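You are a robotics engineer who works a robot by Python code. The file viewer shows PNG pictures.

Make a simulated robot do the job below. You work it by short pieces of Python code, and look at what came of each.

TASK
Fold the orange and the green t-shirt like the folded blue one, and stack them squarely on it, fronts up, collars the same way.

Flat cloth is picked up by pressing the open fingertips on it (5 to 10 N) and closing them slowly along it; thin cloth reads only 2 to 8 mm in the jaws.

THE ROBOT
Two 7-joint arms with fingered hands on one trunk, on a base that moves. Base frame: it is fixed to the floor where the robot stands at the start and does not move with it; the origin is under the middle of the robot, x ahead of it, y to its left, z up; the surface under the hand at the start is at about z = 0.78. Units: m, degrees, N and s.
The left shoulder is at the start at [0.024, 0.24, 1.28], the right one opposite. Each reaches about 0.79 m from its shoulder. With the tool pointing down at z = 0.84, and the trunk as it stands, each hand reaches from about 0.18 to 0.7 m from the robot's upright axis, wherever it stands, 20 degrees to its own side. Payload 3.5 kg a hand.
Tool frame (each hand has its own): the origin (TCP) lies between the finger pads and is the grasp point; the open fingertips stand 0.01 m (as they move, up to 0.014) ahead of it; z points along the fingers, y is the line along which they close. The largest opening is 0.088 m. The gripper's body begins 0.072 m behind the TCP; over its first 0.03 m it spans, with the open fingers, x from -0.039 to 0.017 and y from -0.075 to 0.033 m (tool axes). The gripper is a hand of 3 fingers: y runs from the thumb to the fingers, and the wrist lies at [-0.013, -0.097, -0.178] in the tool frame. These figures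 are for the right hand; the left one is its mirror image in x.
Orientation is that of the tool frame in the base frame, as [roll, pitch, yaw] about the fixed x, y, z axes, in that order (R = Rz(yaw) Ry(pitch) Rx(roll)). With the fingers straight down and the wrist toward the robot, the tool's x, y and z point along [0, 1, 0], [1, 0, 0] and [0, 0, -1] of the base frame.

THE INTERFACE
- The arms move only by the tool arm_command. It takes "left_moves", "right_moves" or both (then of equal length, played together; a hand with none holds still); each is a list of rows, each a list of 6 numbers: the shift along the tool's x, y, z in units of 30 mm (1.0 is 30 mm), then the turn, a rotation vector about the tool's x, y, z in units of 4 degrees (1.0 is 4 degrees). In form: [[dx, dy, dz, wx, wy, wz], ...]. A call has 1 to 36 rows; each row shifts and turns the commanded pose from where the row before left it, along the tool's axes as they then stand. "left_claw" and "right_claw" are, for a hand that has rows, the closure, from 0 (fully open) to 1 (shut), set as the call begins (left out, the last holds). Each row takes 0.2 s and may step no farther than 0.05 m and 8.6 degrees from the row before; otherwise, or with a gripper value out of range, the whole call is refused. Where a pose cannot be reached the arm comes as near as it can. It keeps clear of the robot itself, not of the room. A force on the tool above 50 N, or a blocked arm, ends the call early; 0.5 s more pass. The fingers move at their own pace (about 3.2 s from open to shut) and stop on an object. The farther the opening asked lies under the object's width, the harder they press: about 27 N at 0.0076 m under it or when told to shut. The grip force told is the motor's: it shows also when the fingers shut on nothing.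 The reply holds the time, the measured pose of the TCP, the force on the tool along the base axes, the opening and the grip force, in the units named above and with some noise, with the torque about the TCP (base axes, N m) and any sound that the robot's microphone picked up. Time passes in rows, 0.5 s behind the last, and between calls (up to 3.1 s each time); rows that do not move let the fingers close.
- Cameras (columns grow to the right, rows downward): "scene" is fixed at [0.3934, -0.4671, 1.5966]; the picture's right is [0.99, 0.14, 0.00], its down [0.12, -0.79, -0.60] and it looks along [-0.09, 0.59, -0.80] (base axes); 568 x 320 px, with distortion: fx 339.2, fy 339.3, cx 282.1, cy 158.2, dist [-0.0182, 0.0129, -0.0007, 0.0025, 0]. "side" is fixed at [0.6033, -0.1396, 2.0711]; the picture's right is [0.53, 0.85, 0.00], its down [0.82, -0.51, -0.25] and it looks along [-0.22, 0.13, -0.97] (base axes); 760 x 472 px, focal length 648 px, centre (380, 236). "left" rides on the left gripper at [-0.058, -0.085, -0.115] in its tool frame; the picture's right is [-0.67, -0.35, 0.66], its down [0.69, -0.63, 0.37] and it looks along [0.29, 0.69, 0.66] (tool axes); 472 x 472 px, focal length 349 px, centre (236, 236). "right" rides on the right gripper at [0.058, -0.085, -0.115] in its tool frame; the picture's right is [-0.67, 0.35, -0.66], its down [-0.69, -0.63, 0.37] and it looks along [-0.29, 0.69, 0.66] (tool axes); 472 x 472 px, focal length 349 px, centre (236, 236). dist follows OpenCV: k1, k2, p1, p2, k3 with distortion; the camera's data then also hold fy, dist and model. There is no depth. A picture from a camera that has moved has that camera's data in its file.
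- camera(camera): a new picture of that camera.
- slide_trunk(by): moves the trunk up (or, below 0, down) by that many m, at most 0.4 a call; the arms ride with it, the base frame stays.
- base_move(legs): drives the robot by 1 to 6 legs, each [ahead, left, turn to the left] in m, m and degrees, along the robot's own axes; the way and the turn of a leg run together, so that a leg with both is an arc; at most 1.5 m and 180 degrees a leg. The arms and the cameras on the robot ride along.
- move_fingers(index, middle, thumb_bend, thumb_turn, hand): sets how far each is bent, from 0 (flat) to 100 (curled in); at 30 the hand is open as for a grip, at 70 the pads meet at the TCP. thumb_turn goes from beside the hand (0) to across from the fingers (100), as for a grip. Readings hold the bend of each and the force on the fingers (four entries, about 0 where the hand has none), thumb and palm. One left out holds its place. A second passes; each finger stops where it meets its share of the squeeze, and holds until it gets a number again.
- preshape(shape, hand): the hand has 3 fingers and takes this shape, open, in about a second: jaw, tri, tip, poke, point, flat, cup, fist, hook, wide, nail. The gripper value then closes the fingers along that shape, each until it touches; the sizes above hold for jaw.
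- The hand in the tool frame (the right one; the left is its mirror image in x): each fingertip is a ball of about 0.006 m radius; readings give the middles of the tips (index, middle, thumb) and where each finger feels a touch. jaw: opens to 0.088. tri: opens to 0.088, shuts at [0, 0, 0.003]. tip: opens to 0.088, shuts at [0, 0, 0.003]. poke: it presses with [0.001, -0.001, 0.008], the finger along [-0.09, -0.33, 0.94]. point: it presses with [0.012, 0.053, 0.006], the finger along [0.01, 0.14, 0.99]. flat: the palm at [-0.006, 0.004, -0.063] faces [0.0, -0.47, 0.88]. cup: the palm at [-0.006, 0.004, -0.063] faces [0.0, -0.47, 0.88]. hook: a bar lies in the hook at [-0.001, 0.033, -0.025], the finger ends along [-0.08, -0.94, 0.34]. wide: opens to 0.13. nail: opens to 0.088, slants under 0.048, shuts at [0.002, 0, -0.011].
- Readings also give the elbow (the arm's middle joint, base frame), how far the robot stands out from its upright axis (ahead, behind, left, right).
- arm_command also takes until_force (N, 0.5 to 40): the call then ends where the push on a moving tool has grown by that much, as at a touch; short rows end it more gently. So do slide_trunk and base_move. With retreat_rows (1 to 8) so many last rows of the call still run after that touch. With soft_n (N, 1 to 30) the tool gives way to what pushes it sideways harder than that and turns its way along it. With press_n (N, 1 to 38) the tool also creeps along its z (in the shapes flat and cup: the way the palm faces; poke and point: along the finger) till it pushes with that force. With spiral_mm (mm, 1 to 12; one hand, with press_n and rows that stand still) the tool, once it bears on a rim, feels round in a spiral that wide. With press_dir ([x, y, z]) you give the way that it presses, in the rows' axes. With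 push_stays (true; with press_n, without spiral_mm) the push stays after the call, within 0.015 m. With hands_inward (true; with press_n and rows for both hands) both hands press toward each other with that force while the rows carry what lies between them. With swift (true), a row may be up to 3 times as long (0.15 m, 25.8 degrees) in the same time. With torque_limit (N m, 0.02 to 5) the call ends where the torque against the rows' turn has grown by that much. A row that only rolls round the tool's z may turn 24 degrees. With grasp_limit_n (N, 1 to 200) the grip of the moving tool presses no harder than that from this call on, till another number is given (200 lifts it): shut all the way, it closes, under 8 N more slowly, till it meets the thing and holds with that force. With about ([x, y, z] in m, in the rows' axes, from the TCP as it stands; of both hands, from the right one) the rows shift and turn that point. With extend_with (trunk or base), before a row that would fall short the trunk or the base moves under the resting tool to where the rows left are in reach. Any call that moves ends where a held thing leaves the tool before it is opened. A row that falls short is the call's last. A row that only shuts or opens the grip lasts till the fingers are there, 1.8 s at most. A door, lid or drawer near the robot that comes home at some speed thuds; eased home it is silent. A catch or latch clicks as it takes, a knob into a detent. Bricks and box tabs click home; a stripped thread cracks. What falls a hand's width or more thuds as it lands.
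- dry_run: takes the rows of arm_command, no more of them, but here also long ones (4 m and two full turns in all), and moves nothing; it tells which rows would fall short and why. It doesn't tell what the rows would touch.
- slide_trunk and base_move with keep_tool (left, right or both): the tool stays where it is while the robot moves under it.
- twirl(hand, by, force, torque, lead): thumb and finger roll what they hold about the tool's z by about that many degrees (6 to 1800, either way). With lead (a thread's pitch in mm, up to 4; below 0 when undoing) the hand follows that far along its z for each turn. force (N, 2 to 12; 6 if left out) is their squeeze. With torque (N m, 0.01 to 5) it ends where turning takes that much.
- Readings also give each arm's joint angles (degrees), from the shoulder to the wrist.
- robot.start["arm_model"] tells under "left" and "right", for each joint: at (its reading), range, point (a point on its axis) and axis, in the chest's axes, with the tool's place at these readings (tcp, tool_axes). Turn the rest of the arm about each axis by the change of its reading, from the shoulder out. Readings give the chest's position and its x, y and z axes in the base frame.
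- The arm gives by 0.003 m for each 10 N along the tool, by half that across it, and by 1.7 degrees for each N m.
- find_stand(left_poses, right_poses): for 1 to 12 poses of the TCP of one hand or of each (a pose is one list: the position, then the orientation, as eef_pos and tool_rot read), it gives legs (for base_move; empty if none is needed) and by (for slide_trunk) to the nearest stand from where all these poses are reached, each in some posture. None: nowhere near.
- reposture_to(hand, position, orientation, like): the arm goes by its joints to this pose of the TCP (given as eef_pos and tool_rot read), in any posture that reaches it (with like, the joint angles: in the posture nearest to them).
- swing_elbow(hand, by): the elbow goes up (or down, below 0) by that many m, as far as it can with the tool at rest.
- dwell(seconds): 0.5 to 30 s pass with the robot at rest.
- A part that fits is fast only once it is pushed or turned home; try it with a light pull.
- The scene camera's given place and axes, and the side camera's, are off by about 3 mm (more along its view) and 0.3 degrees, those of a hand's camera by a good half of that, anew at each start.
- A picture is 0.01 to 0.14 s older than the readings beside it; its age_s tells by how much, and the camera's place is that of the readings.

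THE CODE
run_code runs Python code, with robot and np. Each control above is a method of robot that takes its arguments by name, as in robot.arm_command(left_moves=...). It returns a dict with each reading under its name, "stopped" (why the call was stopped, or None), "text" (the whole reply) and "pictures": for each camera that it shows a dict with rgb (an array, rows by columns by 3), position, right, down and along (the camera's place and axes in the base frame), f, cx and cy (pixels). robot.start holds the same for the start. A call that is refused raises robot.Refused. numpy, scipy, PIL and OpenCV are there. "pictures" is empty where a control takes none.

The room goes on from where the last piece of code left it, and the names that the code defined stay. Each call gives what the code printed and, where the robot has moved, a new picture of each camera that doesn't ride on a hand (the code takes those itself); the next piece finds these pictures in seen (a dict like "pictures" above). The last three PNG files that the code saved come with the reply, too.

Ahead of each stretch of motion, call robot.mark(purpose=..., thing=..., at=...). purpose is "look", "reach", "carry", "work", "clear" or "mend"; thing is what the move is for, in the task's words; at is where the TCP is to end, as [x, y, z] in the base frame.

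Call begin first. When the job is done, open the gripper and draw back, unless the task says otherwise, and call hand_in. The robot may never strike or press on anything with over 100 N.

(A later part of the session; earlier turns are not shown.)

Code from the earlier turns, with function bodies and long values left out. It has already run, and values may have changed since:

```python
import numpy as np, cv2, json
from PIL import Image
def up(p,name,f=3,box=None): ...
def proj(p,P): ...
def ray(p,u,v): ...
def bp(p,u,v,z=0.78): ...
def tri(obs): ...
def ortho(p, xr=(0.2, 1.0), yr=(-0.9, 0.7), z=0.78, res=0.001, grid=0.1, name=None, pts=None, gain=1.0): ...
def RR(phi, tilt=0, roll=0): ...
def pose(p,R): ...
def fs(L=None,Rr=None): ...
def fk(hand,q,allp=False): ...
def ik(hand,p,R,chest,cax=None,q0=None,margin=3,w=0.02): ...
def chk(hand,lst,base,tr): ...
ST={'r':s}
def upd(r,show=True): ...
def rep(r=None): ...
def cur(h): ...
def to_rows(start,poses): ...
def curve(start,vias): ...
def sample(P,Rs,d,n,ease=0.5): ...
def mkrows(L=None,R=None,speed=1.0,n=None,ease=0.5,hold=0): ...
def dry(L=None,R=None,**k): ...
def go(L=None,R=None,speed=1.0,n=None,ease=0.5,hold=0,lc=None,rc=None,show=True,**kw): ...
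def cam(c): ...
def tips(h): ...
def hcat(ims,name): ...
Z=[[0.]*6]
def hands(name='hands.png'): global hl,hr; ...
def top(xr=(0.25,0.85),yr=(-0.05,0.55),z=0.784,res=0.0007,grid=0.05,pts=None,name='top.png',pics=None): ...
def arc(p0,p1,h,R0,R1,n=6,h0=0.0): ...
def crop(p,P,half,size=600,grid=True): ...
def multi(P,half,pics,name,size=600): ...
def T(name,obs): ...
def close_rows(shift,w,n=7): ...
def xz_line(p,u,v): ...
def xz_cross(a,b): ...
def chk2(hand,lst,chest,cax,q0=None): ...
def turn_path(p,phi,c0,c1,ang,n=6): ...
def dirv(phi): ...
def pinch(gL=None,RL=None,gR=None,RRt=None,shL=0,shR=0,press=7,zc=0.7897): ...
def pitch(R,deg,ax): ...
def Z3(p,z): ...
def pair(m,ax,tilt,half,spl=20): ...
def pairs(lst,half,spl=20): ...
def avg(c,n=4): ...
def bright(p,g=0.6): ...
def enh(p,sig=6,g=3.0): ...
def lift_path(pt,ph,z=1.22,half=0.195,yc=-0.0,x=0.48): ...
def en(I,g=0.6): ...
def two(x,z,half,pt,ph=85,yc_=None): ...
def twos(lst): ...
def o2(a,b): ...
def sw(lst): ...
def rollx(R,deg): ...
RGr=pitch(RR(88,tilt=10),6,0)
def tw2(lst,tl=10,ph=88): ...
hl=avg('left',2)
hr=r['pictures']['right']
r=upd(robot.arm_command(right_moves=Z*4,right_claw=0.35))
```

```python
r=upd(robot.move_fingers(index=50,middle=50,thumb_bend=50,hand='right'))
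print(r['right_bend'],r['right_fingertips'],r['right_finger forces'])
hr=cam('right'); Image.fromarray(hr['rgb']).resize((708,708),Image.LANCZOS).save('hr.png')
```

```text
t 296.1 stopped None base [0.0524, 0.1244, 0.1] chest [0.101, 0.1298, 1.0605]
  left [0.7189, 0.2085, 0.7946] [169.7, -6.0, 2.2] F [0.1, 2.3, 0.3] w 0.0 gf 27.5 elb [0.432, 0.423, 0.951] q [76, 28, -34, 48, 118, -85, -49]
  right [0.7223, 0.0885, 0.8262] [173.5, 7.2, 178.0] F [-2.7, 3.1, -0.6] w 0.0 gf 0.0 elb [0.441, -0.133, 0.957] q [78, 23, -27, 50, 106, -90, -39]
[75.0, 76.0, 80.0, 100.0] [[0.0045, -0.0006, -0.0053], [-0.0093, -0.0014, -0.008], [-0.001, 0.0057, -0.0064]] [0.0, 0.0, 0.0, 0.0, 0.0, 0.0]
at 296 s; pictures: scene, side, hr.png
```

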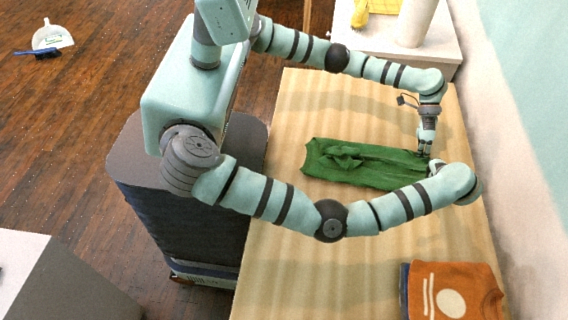

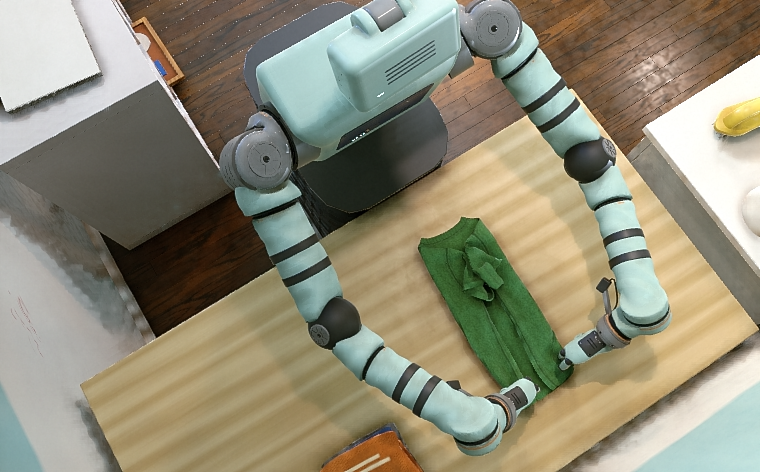

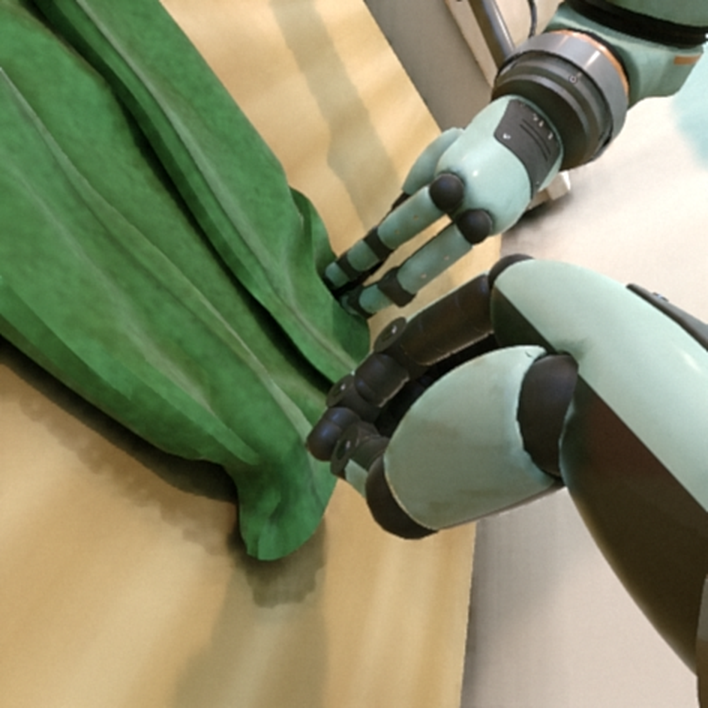

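```python
r=upd(robot.move_fingers(index=100,middle=100,hand='right'),False)
print(r['right_bend'],r['right_fingertips'],r['right_finger forces'],r['right_finger_force'],r['stopped'])
hr=cam('right'); Image.fromarray(hr['rgb']).resize((708,708),Image.LANCZOS).save('hr.png')
```

```text
[79.0, 80.0, 94.0, 100.0] [[0.0041, -0.0099, -0.0103], [-0.0087, -0.0101, -0.0134], [-0.0018, 0.0011, -0.0076]] [0.0, 0.0, 0.1, 0.0, 0.0, 0.0] 0.0 None
at 297 s; pictures: scene, side, hr.png
```

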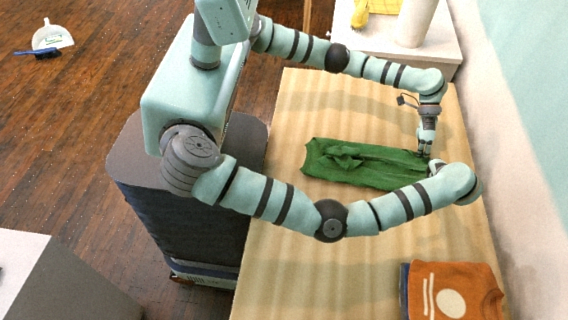

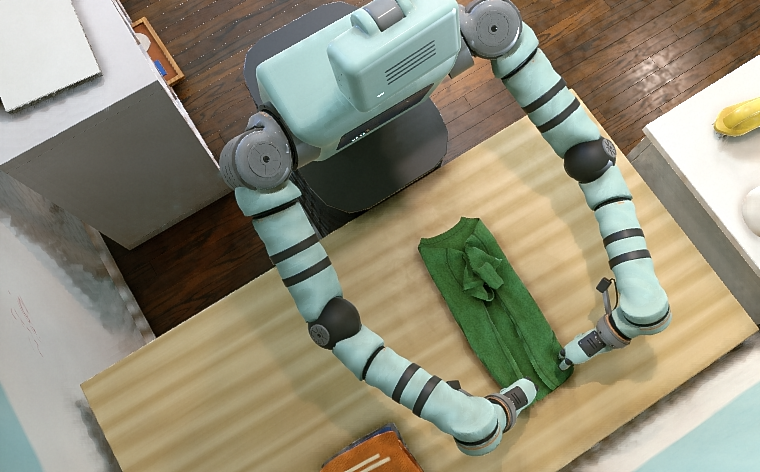

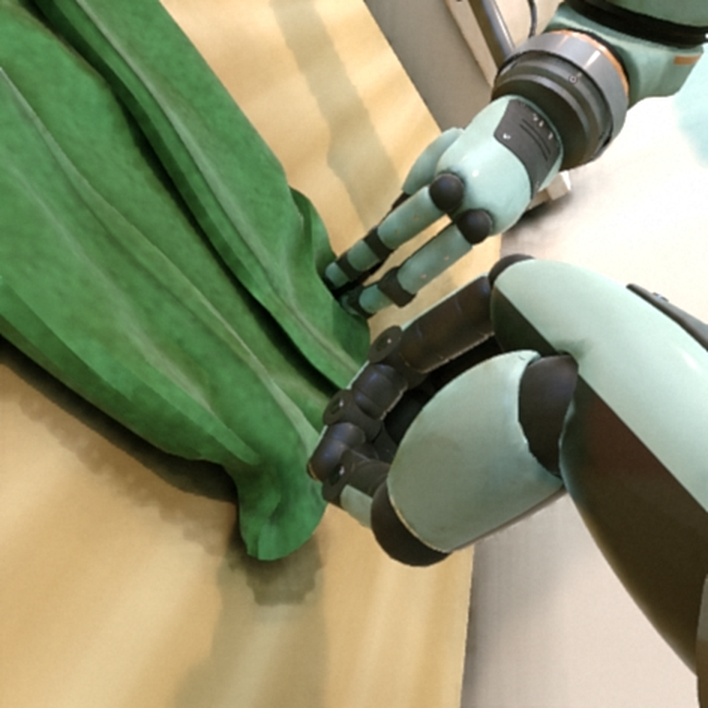

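```python
r=upd(robot.preshape(shape='jaw',hand='right'),False)
print(r['right_bend'],r['right_fingertips'],r['right_finger forces'],r['right_finger_force'],r['right_gripper_width'],r['stopped'])
hr=cam('right'); hl=cam('left'); hcat([en(crop(hr,cur('right')[0],0.05,800),0.6),en(crop(hl,cur('right')[0],0.05,800),0.6)],'hr.png')
```

```text
[36.0, 40.0, 33.0, 100.0] [[0.0054, 0.0409, 0.0048], [-0.0097, 0.0391, 0.0054], [-0.004, -0.032, 0.0047]] [0.0, 0.1, 0.0, 0.1, 0.0, 0.1] 0.0 0.0785 None
at 298 s; pictures: scene, side, hr.png
```

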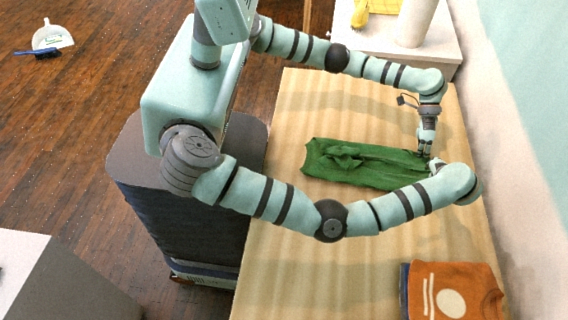

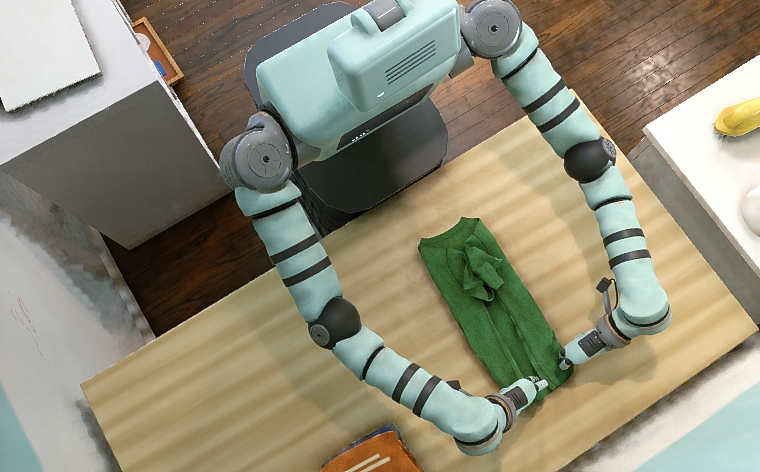

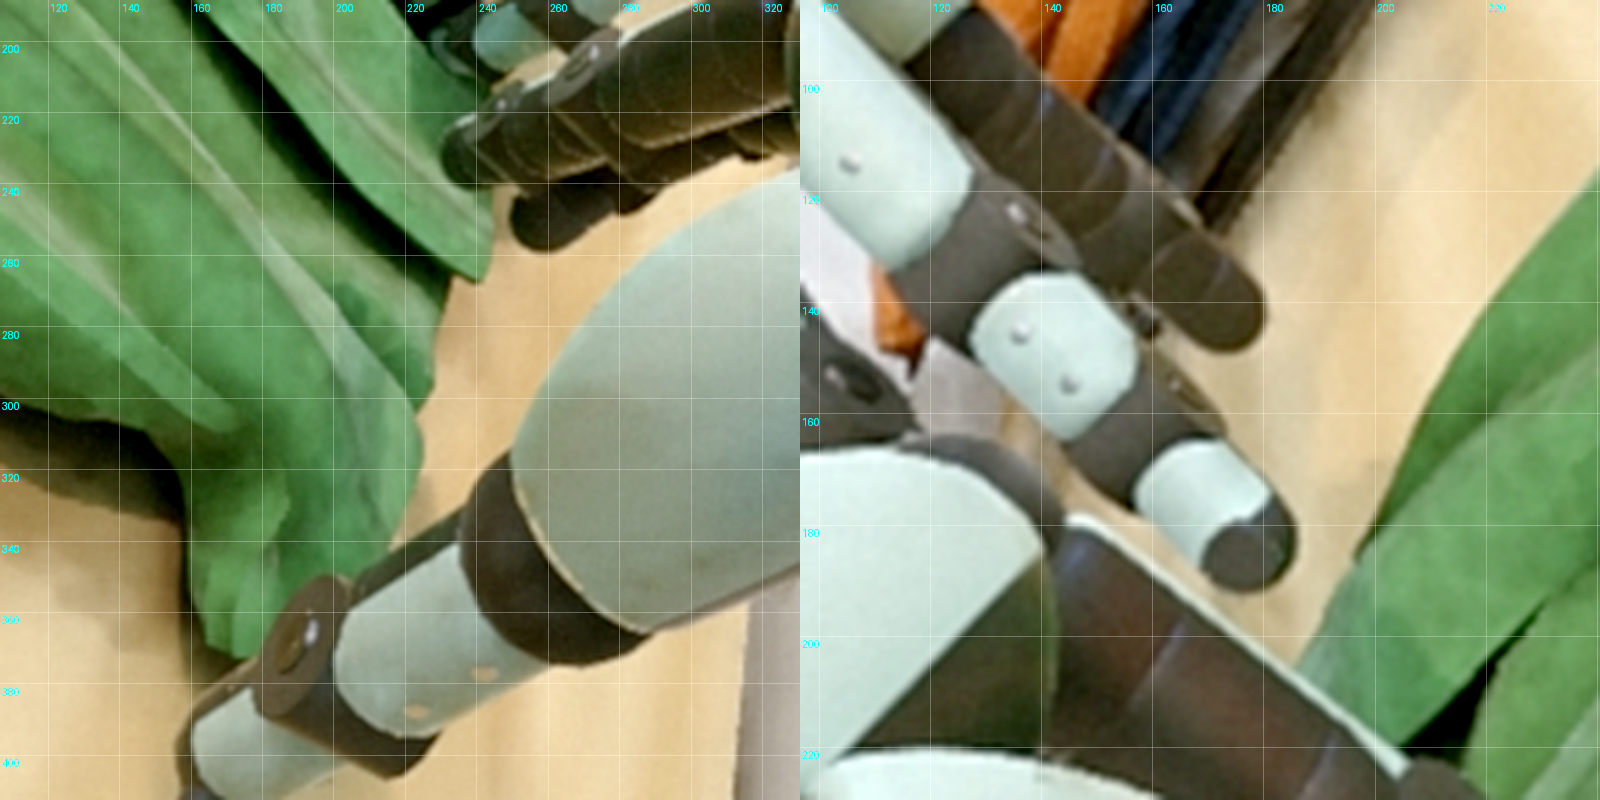

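```python
RGr=pitch(RR(88,tilt=1),6,0); gr=np.array([0.712,0.091,0.0])
robot.mark(purpose='mend',thing='green t-shirt (hem, right corner)',at=[0.712,0.091,0.793])
R=[(np.array([0.715,0.09,0.824]),pitch(RR(88,tilt=3),6,0)),(Z3(gr,0.815),RGr)]
r=robot.dry_run(**mkrows(None,R+[(Z3(gr,0.789),RGr)])); print(r['text']); assert 'short' not in r['text']
go(None,R,n=10,rc=0.68)
hr=avg('right',2); print(tips('right'))
hcat([en(ortho(hr,(0.63,0.79),(0.03,0.19),0.79,0.0002,0.02,pts=tips('right')),0.8)],'top.png')
```

```text
every row is in reach
right fingertips at the last pose, as now bent (base frame): [[0.708, 0.137, 0.787], [0.724, 0.137, 0.787], [0.712, 0.047, 0.786]]
t 300.9 stopped None base [0.0524, 0.1244, 0.1] chest [0.101, 0.1298, 1.0605]
  left [0.7189, 0.2085, 0.7946] [169.7, -6.0, 2.2] F [-1.2, 1.7, 0.7] w 0.0 gf 27.0 elb [0.432, 0.423, 0.951] q [76, 28, -34, 48, 118, -85, -49]
  right [0.712, 0.091, 0.8157] [179.2, 5.8, 177.9] F [-4.0, 2.8, 0.9] w 0.0294 gf 0.0 elb [0.441, -0.13, 0.957] q [78, 23, -30, 52, 104, -92, -33]
[[0.70763535 0.11102731 0.81144009]
 [0.72150048 0.11071063 0.81345453]
 [0.71123964 0.06934336 0.81338879]]
at 301 s; pictures: scene, side, top.png
```

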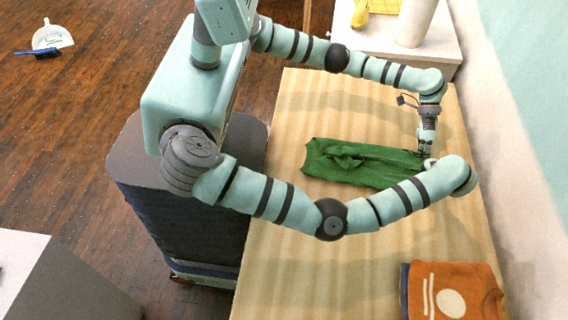

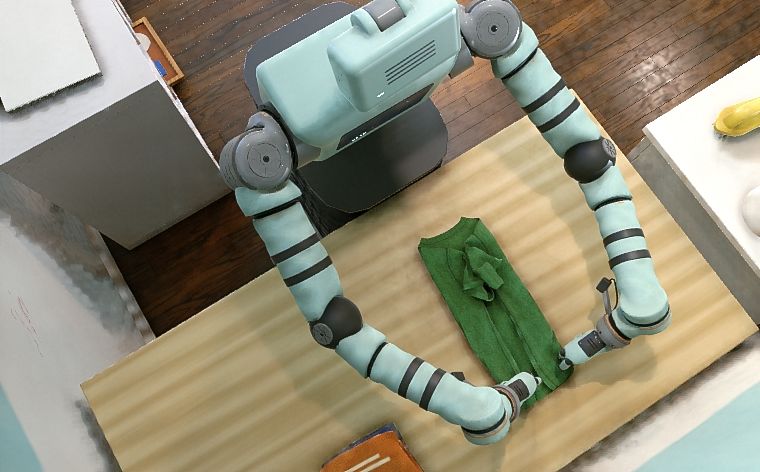

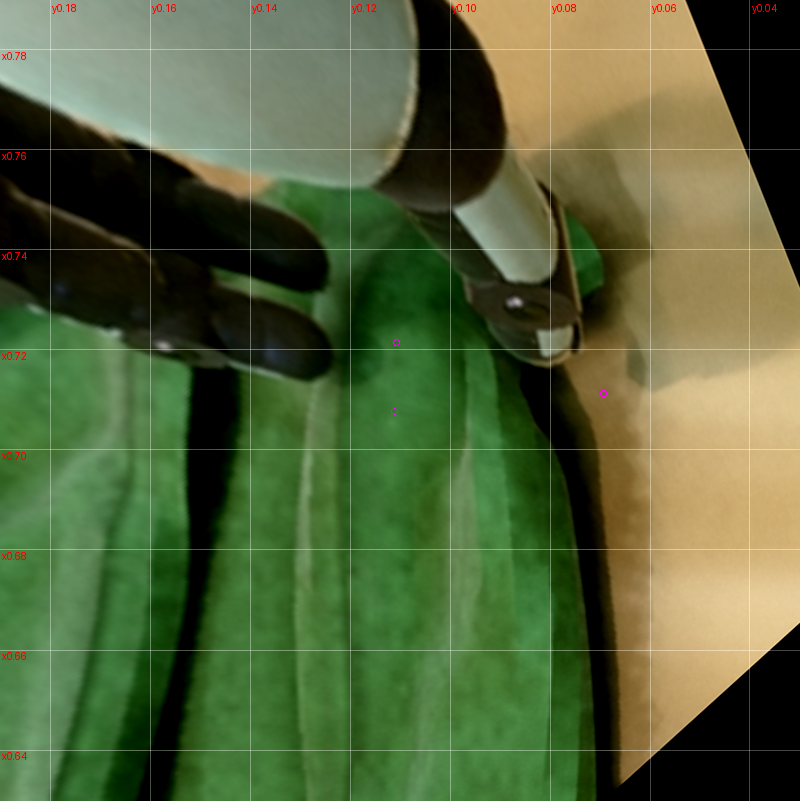

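```python
pinch(gR=np.array([0.712,0.094,0]),RRt=RGr,shR=0.012,press=6,zc=0.7918)
print(ST['r']['left_fingertips'],ST['r']['right_fingertips'])
hands()
```

```text
t 302.0 stopped None base [0.0524, 0.1244, 0.1] chest [0.1008, 0.1299, 1.0606]
  left [0.7188, 0.2086, 0.7947] [169.7, -6.0, 2.2] F [-1.1, 1.8, 0.5] w 0.0 gf 27.0 elb [0.432, 0.423, 0.952] q [76, 28, -34, 48, 118, -85, -49]
  right [0.7117, 0.0941, 0.7926] [178.5, 6.1, 177.8] F [-3.3, 2.0, 3.7] w 0.0294 gf 0.1 elb [0.437, -0.126, 0.946] q [77, 22, -30, 51, 102, -89, -37]
t 304.2 stopped None base [0.0524, 0.1244, 0.1] chest [0.1002, 0.1299, 1.0605]
  left [0.7186, 0.2085, 0.7948] [169.7, -6.0, 2.2] F [-0.9, 1.5, 0.1] w 0.0 gf 27.3 elb [0.432, 0.422, 0.952] q [76, 28, -34, 47, 118, -85, -49]
  right [0.7121, 0.1064, 0.7935] [178.6, 6.2, 177.9] F [-2.7, 2.6, 6.1] w 0.0 gf 26.8 elb [0.439, -0.117, 0.9491] q [78, 20, -30, 49, 101, -88, -37]
[[-0.0062, 0.0019, 0.0028], [0.0099, 0.003, 0.0062], [0.0034, -0.0024, 0.0027]] [[0.0049, 0.0033, 0.003], [-0.0102, -0.0006, 0.0029], [0.0005, -0.009, 0.0033]]
at 304 s; pictures: scene, side, hands.png
```

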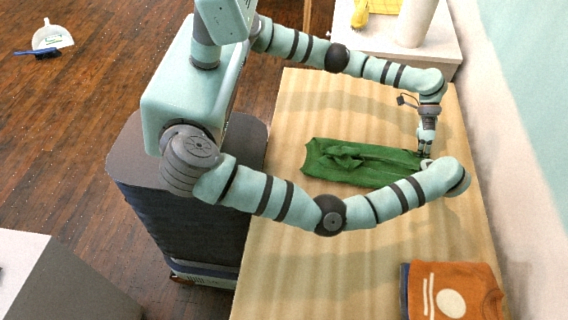

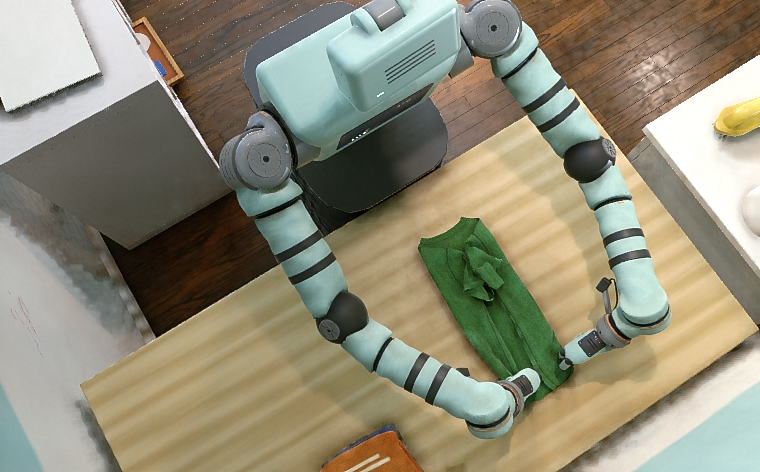

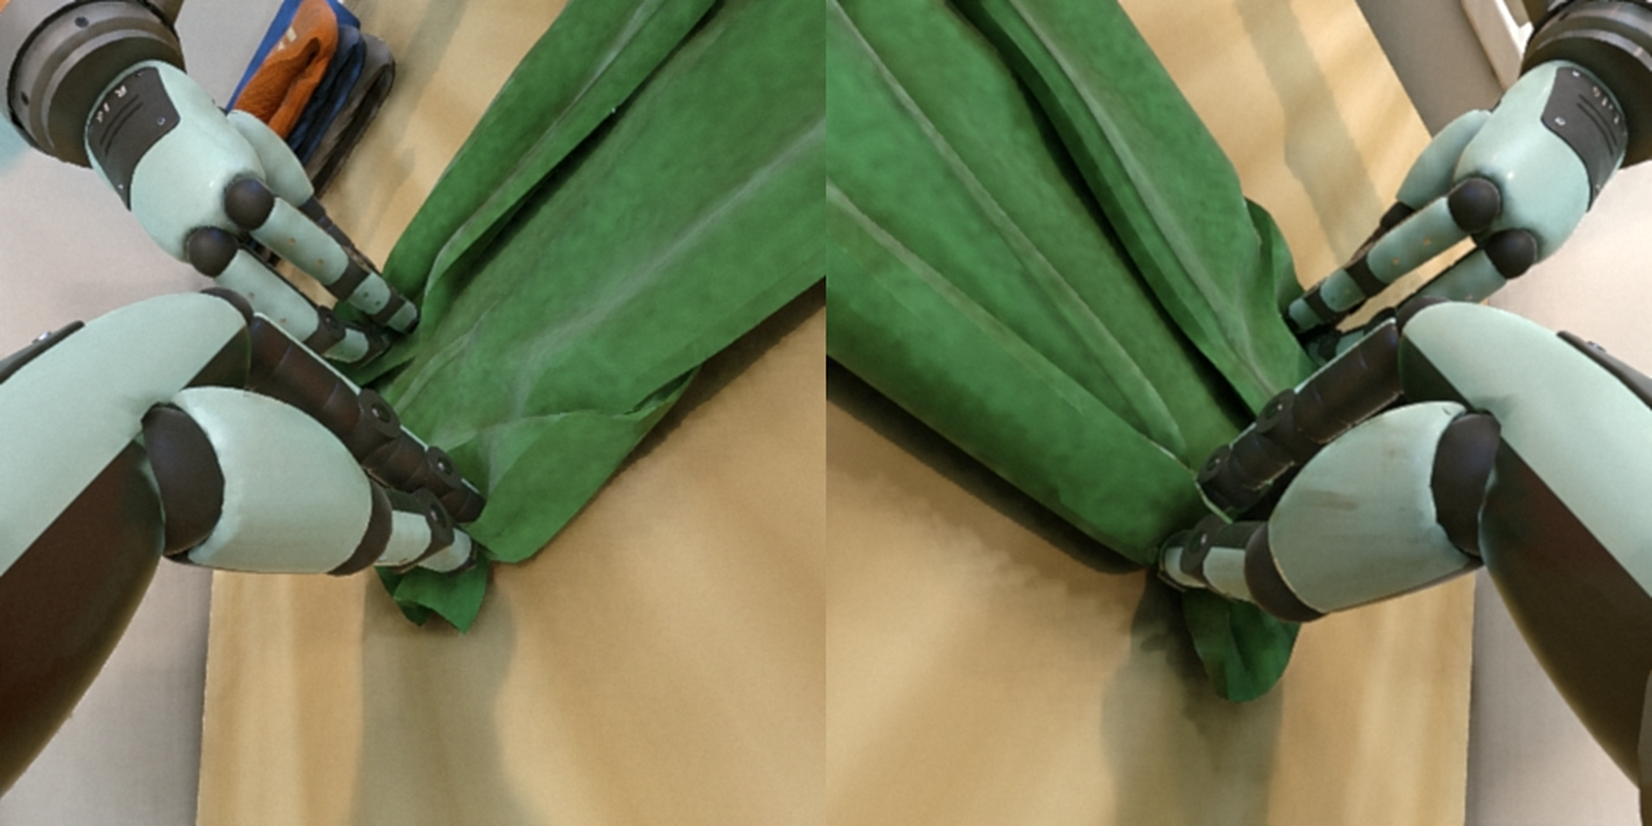

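```python
def tw2(lst,tl=9,ph=88):
    return [(np.array([x+0.003,y+h,z]),pitch(RR(-ph,tilt=tl),p,0)) for x,y,z,h,p in lst],[(np.array([x-0.003,y-h,z]),pitch(RR(ph,tilt=tl),p,0)) for x,y,z,h,p in lst]
L,R=tw2([(0.704,0.156,0.838,0.053,11),(0.655,0.156,0.892,0.056,22),(0.585,0.158,0.917,0.057,36)])
r=robot.dry_run(**mkrows(L,R,speed=0.8)); print(r['text']); assert 'short' not in r['text']
robot.mark(purpose='work',thing='green t-shirt (half fold)',at=[0.445,0.218,0.865])
go(L,R,speed=0.8,show=False)
upd(robot.slide_trunk(by=0.11,keep_tool='both'))
print(ST['r']['left_fingertips'],ST['r']['right_fingertips'])
for pe in (52,60):
    print(pe); dry(*tw2([(0.51,0.16,0.905,0.057,0.8*pe),(0.45,0.162,0.872,0.057,pe),(0.40,0.162,0.865,0.065,pe)]))
hands()
```

```text
every row is in reach
left fingertips at the last pose, as now bent (base frame): [[0.584, 0.213, 0.911], [0.599, 0.212, 0.918], [0.592, 0.218, 0.915]]
right fingertips at the last pose, as now bent (base frame): [[0.58, 0.104, 0.91], [0.592, 0.1, 0.919], [0.584, 0.092, 0.912]]
t 309.0 stopped None base [0.0524, 0.1244, 0.1] chest [0.0557, 0.1298, 1.1777]
  left [0.5867, 0.2161, 0.9153] [169.5, -35.8, 2.3] F [-0.7, 2.6, 0.4] w 0.0 gf 27.4 elb [0.289, 0.532, 1.002] q [41, 42, -35, 102, 83, -56, -45]
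  right [0.582, 0.1007, 0.9151] [169.8, 35.7, 177.8] F [-1.3, 1.5, 2.0] w 0.0 gf 27.1 elb [0.295, -0.214, 0.966] q [40, 28, -31, 102, 74, -66, -39]
[[-0.0052, -0.0018, 0.0024], [0.0095, 0.0038, 0.0064], [0.0035, -0.001, 0.0025]] [[0.0057, 0.0027, 0.0042], [-0.0107, -0.0012, 0.0035], [0.0009, -0.0087, 0.0033]]
52
DRY every row is in reach
left fingertips at the last pose, as now bent (base frame): [[0.403, 0.228, 0.86], [0.415, 0.222, 0.87], [0.409, 0.227, 0.866]]
right fingertips at the last pose, as now bent (base frame): [[0.396, 0.1, 0.858], [0.406, 0.096, 0.871], [0.4, 0.089, 0.861]]
60
DRY every row is in reach
left fingertips at the last pose, as now bent (base frame): [[0.404, 0.228, 0.859], [0.414, 0.222, 0.871], [0.409, 0.227, 0.867]]
right fingertips at the last pose, as now bent (base frame): [[0.397, 0.1, 0.858], [0.405, 0.096, 0.872], [0.4, 0.089, 0.862]]
at 309 s; pictures: scene, side, hands.png
```

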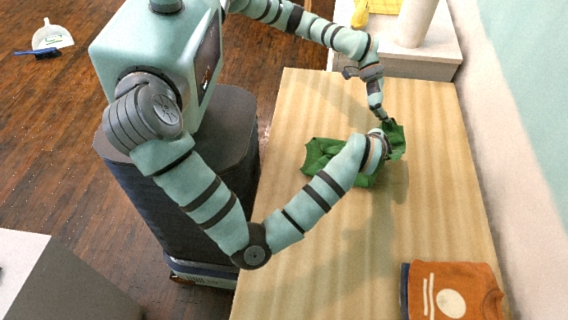

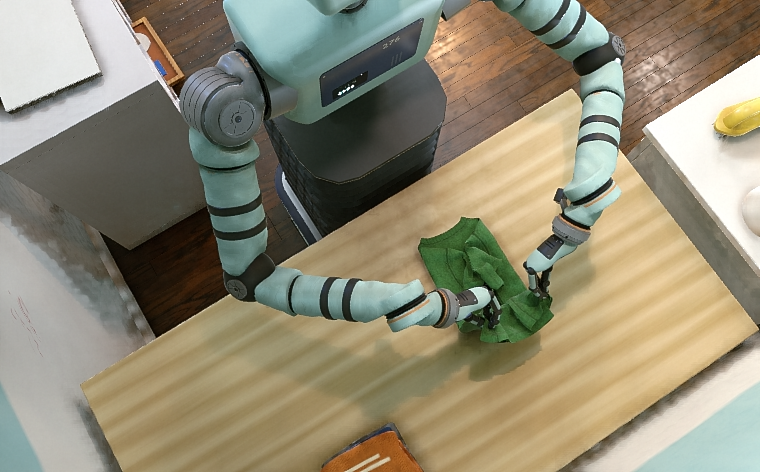

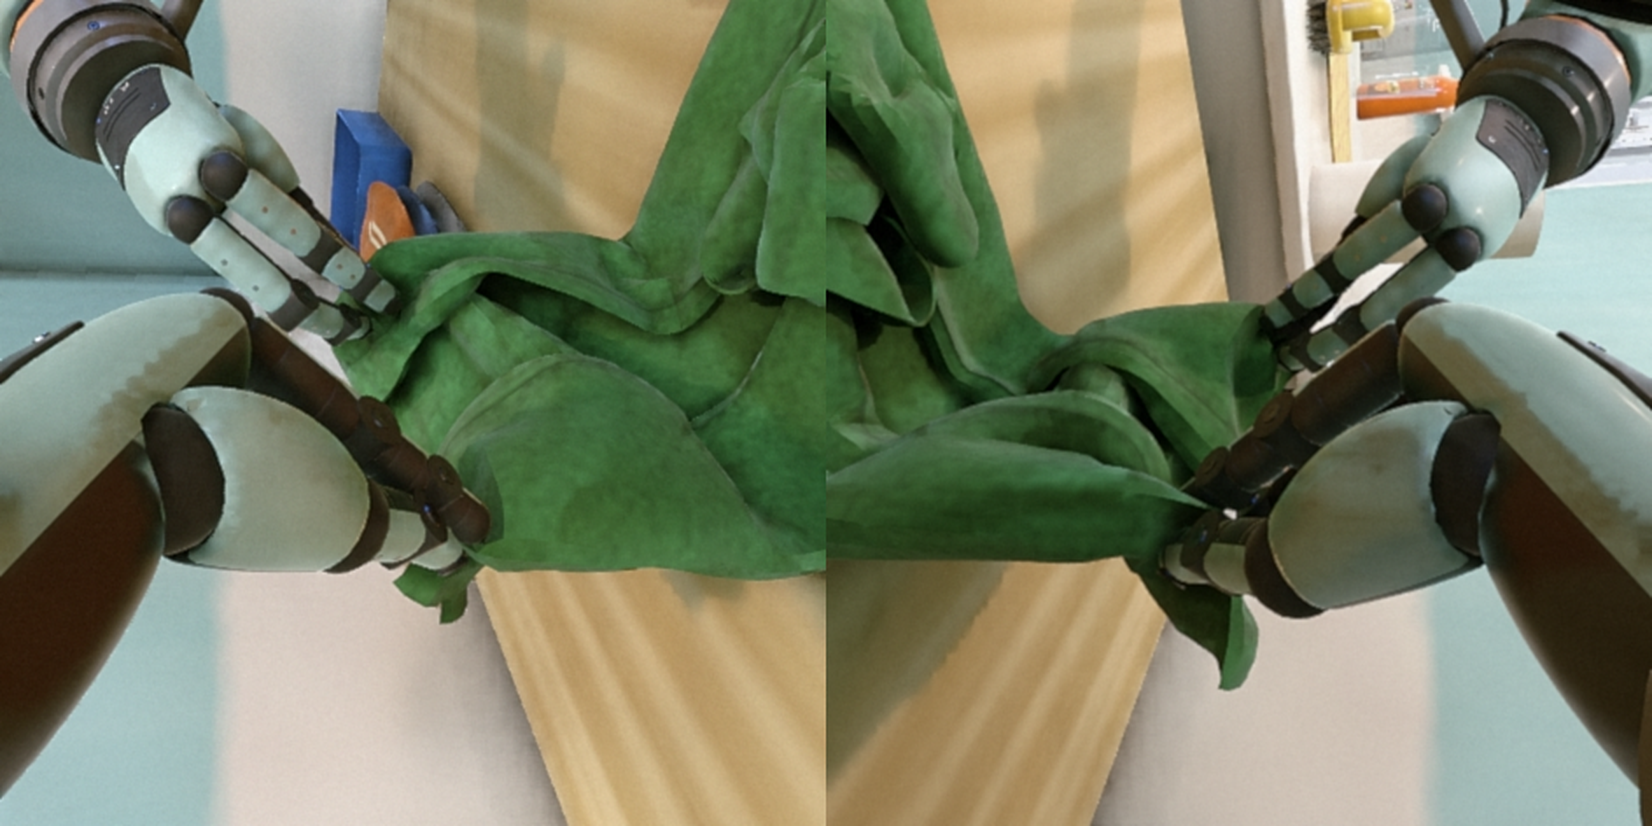

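```python
L,R=tw2([(0.515,0.16,0.905,0.058,50),(0.455,0.162,0.87,0.059,62)])
r=robot.dry_run(**mkrows(L,R,speed=0.8)); print(r['text']); assert 'short' not in r['text']
go(L,R,speed=0.8)
print(ST['r']['left_fingertips'],ST['r']['right_fingertips'])
hands()
top((0.30,0.68),(0.0,0.32),res=0.0004)
```

```text
every row is in reach
left fingertips at the last pose, as now bent (base frame): [[0.459, 0.222, 0.865], [0.468, 0.216, 0.877], [0.464, 0.221, 0.872]]
right fingertips at the last pose, as now bent (base frame): [[0.453, 0.107, 0.863], [0.46, 0.102, 0.877], [0.455, 0.095, 0.867]]
t 310.9 stopped None base [0.0525, 0.1244, 0.1] chest [0.0544, 0.13, 1.1778]
  left [0.4588, 0.2216, 0.8701] [167.1, -62.0, 4.4] F [-1.9, 2.0, 0.2] w 0.0 gf 27.2 elb [0.117, 0.548, 0.931] q [6, 40, -34, 126, 41, -31, -61]
  right [0.4523, 0.1031, 0.87] [166.6, 61.8, 175.1] F [-1.3, 0.1, 2.2] w 0.0 gf 27.0 elb [0.12, -0.227, 0.896] q [6, 26, -37, 125, 31, -40, -57]
[[-0.0052, -0.0018, 0.0024], [0.0098, 0.0048, 0.0067], [0.0037, -0.0012, 0.0016]] [[0.0057, 0.0027, 0.0042], [-0.0107, -0.0012, 0.0035], [0.0009, -0.0087, 0.0033]]
at 312 s; pictures: scene, side, hands.png, top.png
```

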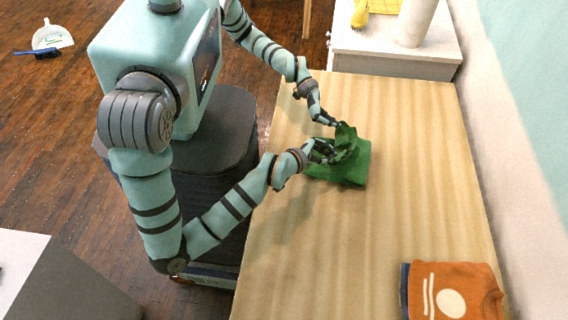

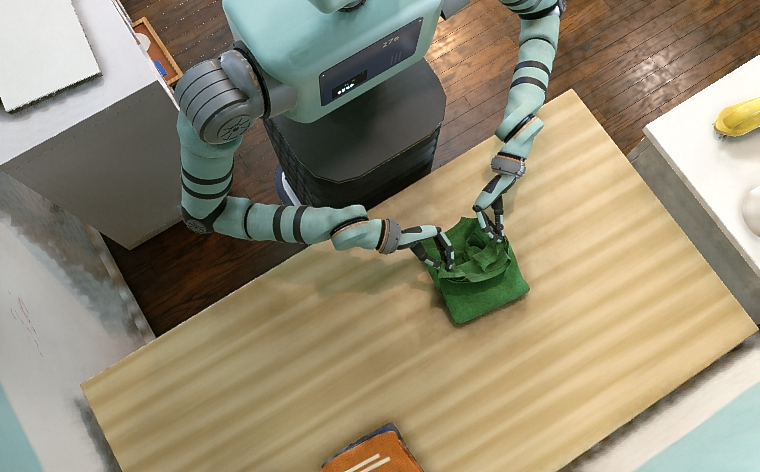

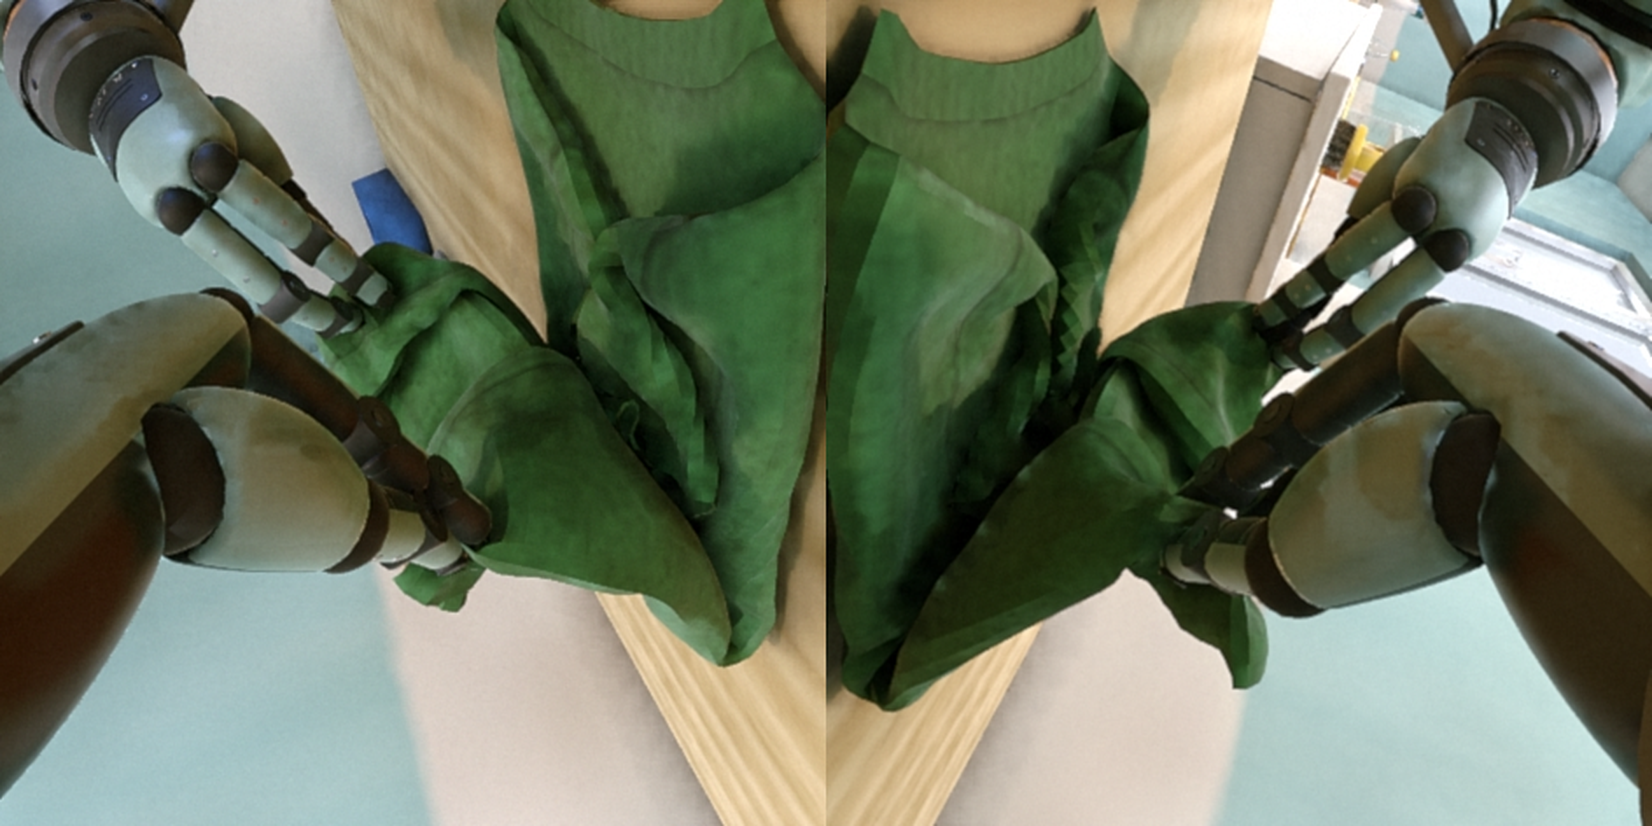

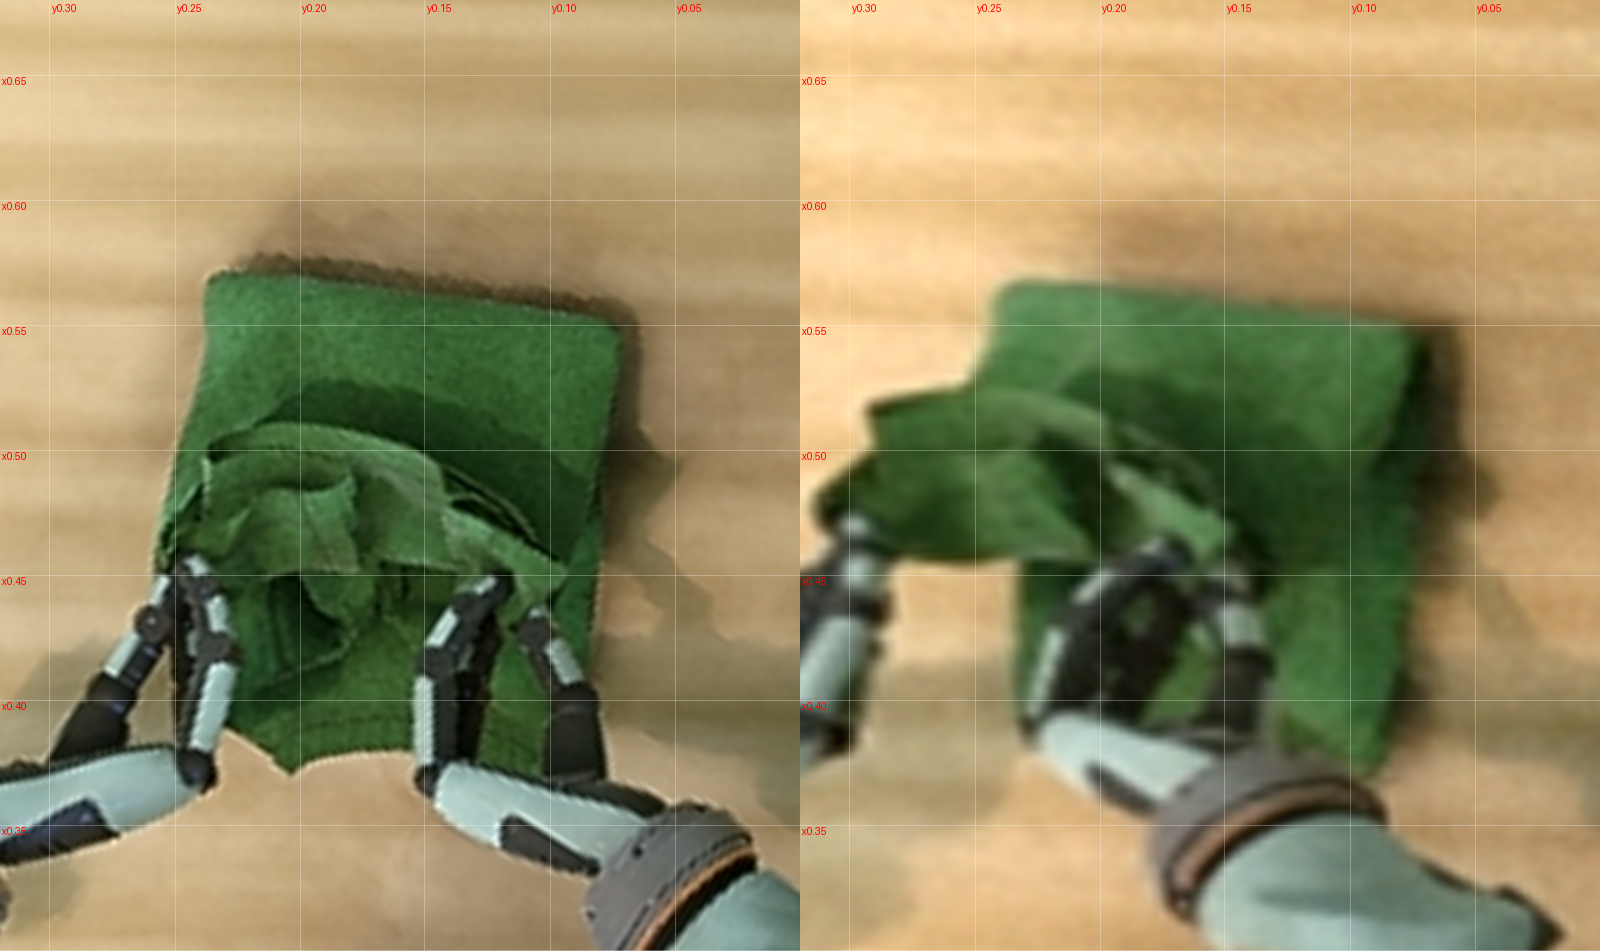

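```python
L=[(np.array([0.449,0.2245,0.879]),pitch(RR(-88,tilt=9),80,0)),(np.array([0.442,0.227,0.886]),pitch(RR(-88,tilt=9),97,0))]
R=[(np.array([0.451,0.100,0.879]),pitch(RR(88,tilt=9),80,0)),(np.array([0.449,0.097,0.886]),pitch(RR(88,tilt=9),97,0))]
r=dry(L,R)
r0=ST['r']
for h,P in (('left',L),('right',R)):
    chk2(h,P[-1:],r0['chest position'],np.array(r0['chest axes']).T,r0[h+'_joint angles'])
    p,Rr=P[-1]; s=-1 if h=='left' else 1
    print('cam',p+Rr.apply([s*0.058,-0.085,-0.115]),'wrist',p+Rr.apply([-s*0.013,-0.097,-0.178]))
```

```text
DRY every row is in reach
left fingertips at the last pose, as now bent (base frame): [[0.445, 0.228, 0.881], [0.446, 0.221, 0.897], [0.444, 0.227, 0.89]]
right fingertips at the last pose, as now bent (base frame): [[0.453, 0.1, 0.881], [0.451, 0.096, 0.896], [0.453, 0.089, 0.885]]
left [0.442 0.227 0.886] err 0.0 mm 0.0 deg [ -2.  38. -38. 117.  12.  13. -90.] [0.07 0.54 0.93]
cam [0.349958  0.3268572 0.8127142] wrist [0.28150554 0.35102947 0.87503564]
right [0.449 0.097 0.886] err 0.0 mm 0.0 deg [ -1.  26. -41. 114.   4.   5. -86.] [ 0.08 -0.23  0.89]
cam [ 0.356958  -0.0028572  0.8127142] wrist [ 0.28850554 -0.02702947  0.87503564]
at 312 s; pictures: scene, side
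```

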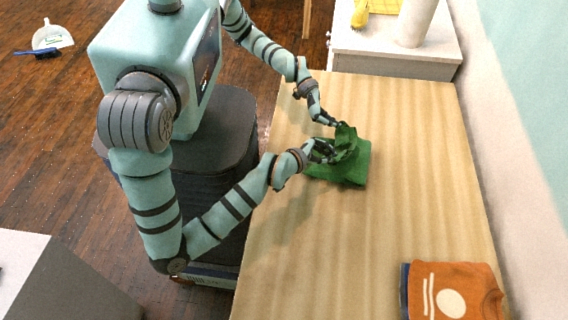

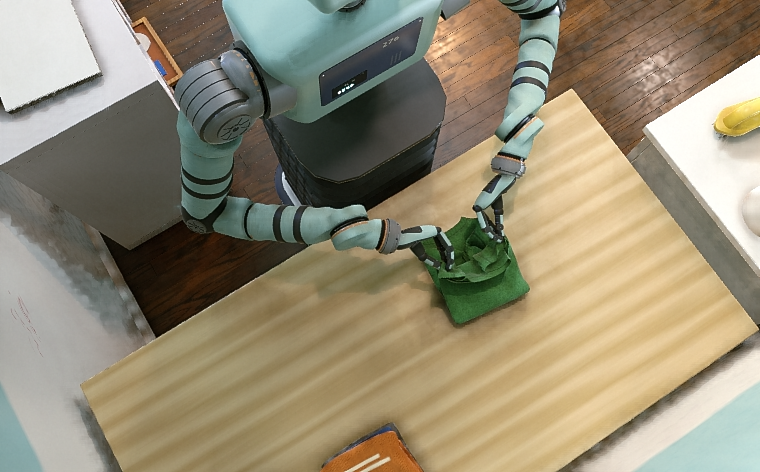

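```python
L=[(np.array([0.449,0.2245,0.879]),pitch(RR(-88,tilt=9),76,0)),(np.array([0.441,0.227,0.887]),pitch(RR(-88,tilt=9),90,0))]
R=[(np.array([0.451,0.100,0.879]),pitch(RR(88,tilt=9),76,0)),(np.array([0.448,0.097,0.887]),pitch(RR(88,tilt=9),90,0))]
r=robot.dry_run(**mkrows(L,R,n=6)); print(r['text']); assert 'short' not in r['text']
go(L,R,n=6)
print(ST['r']['left_fingertips'],ST['r']['right_fingertips'])
hands()
top((0.30,0.68),(0.0,0.32),res=0.0004)
```

```text
every row is in reach
left fingertips at the last pose, as now bent (base frame): [[0.444, 0.228, 0.882], [0.446, 0.221, 0.897], [0.443, 0.227, 0.891]]
right fingertips at the last pose, as now bent (base frame): [[0.451, 0.101, 0.881], [0.451, 0.096, 0.897], [0.452, 0.089, 0.886]]
t 314.2 stopped None base [0.0524, 0.1244, 0.1] chest [0.0536, 0.1298, 1.1778]
  left [0.4418, 0.2267, 0.8866] [76.7, -88.3, 94.2] F [-0.8, 1.5, -1.0] w 0.0 gf 27.1 elb [0.073, 0.547, 0.93] q [-2, 39, -37, 122, 18, 3, -84]
  right [0.448, 0.0967, 0.8872] [63.3, 88.2, 72.4] F [1.1, 0.9, 1.4] w 0.0 gf 26.1 elb [0.084, -0.232, 0.897] q [0, 27, -40, 119, 7, -4, -78]
[[-0.0052, -0.0018, 0.0024], [0.0098, 0.0048, 0.0067], [0.0037, -0.0012, 0.0016]] [[0.0057, 0.0027, 0.0042], [-0.0107, -0.0012, 0.0035], [0.0009, -0.0087, 0.0033]]
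at 315 s; pictures: scene, side, hands.png, top.png
```

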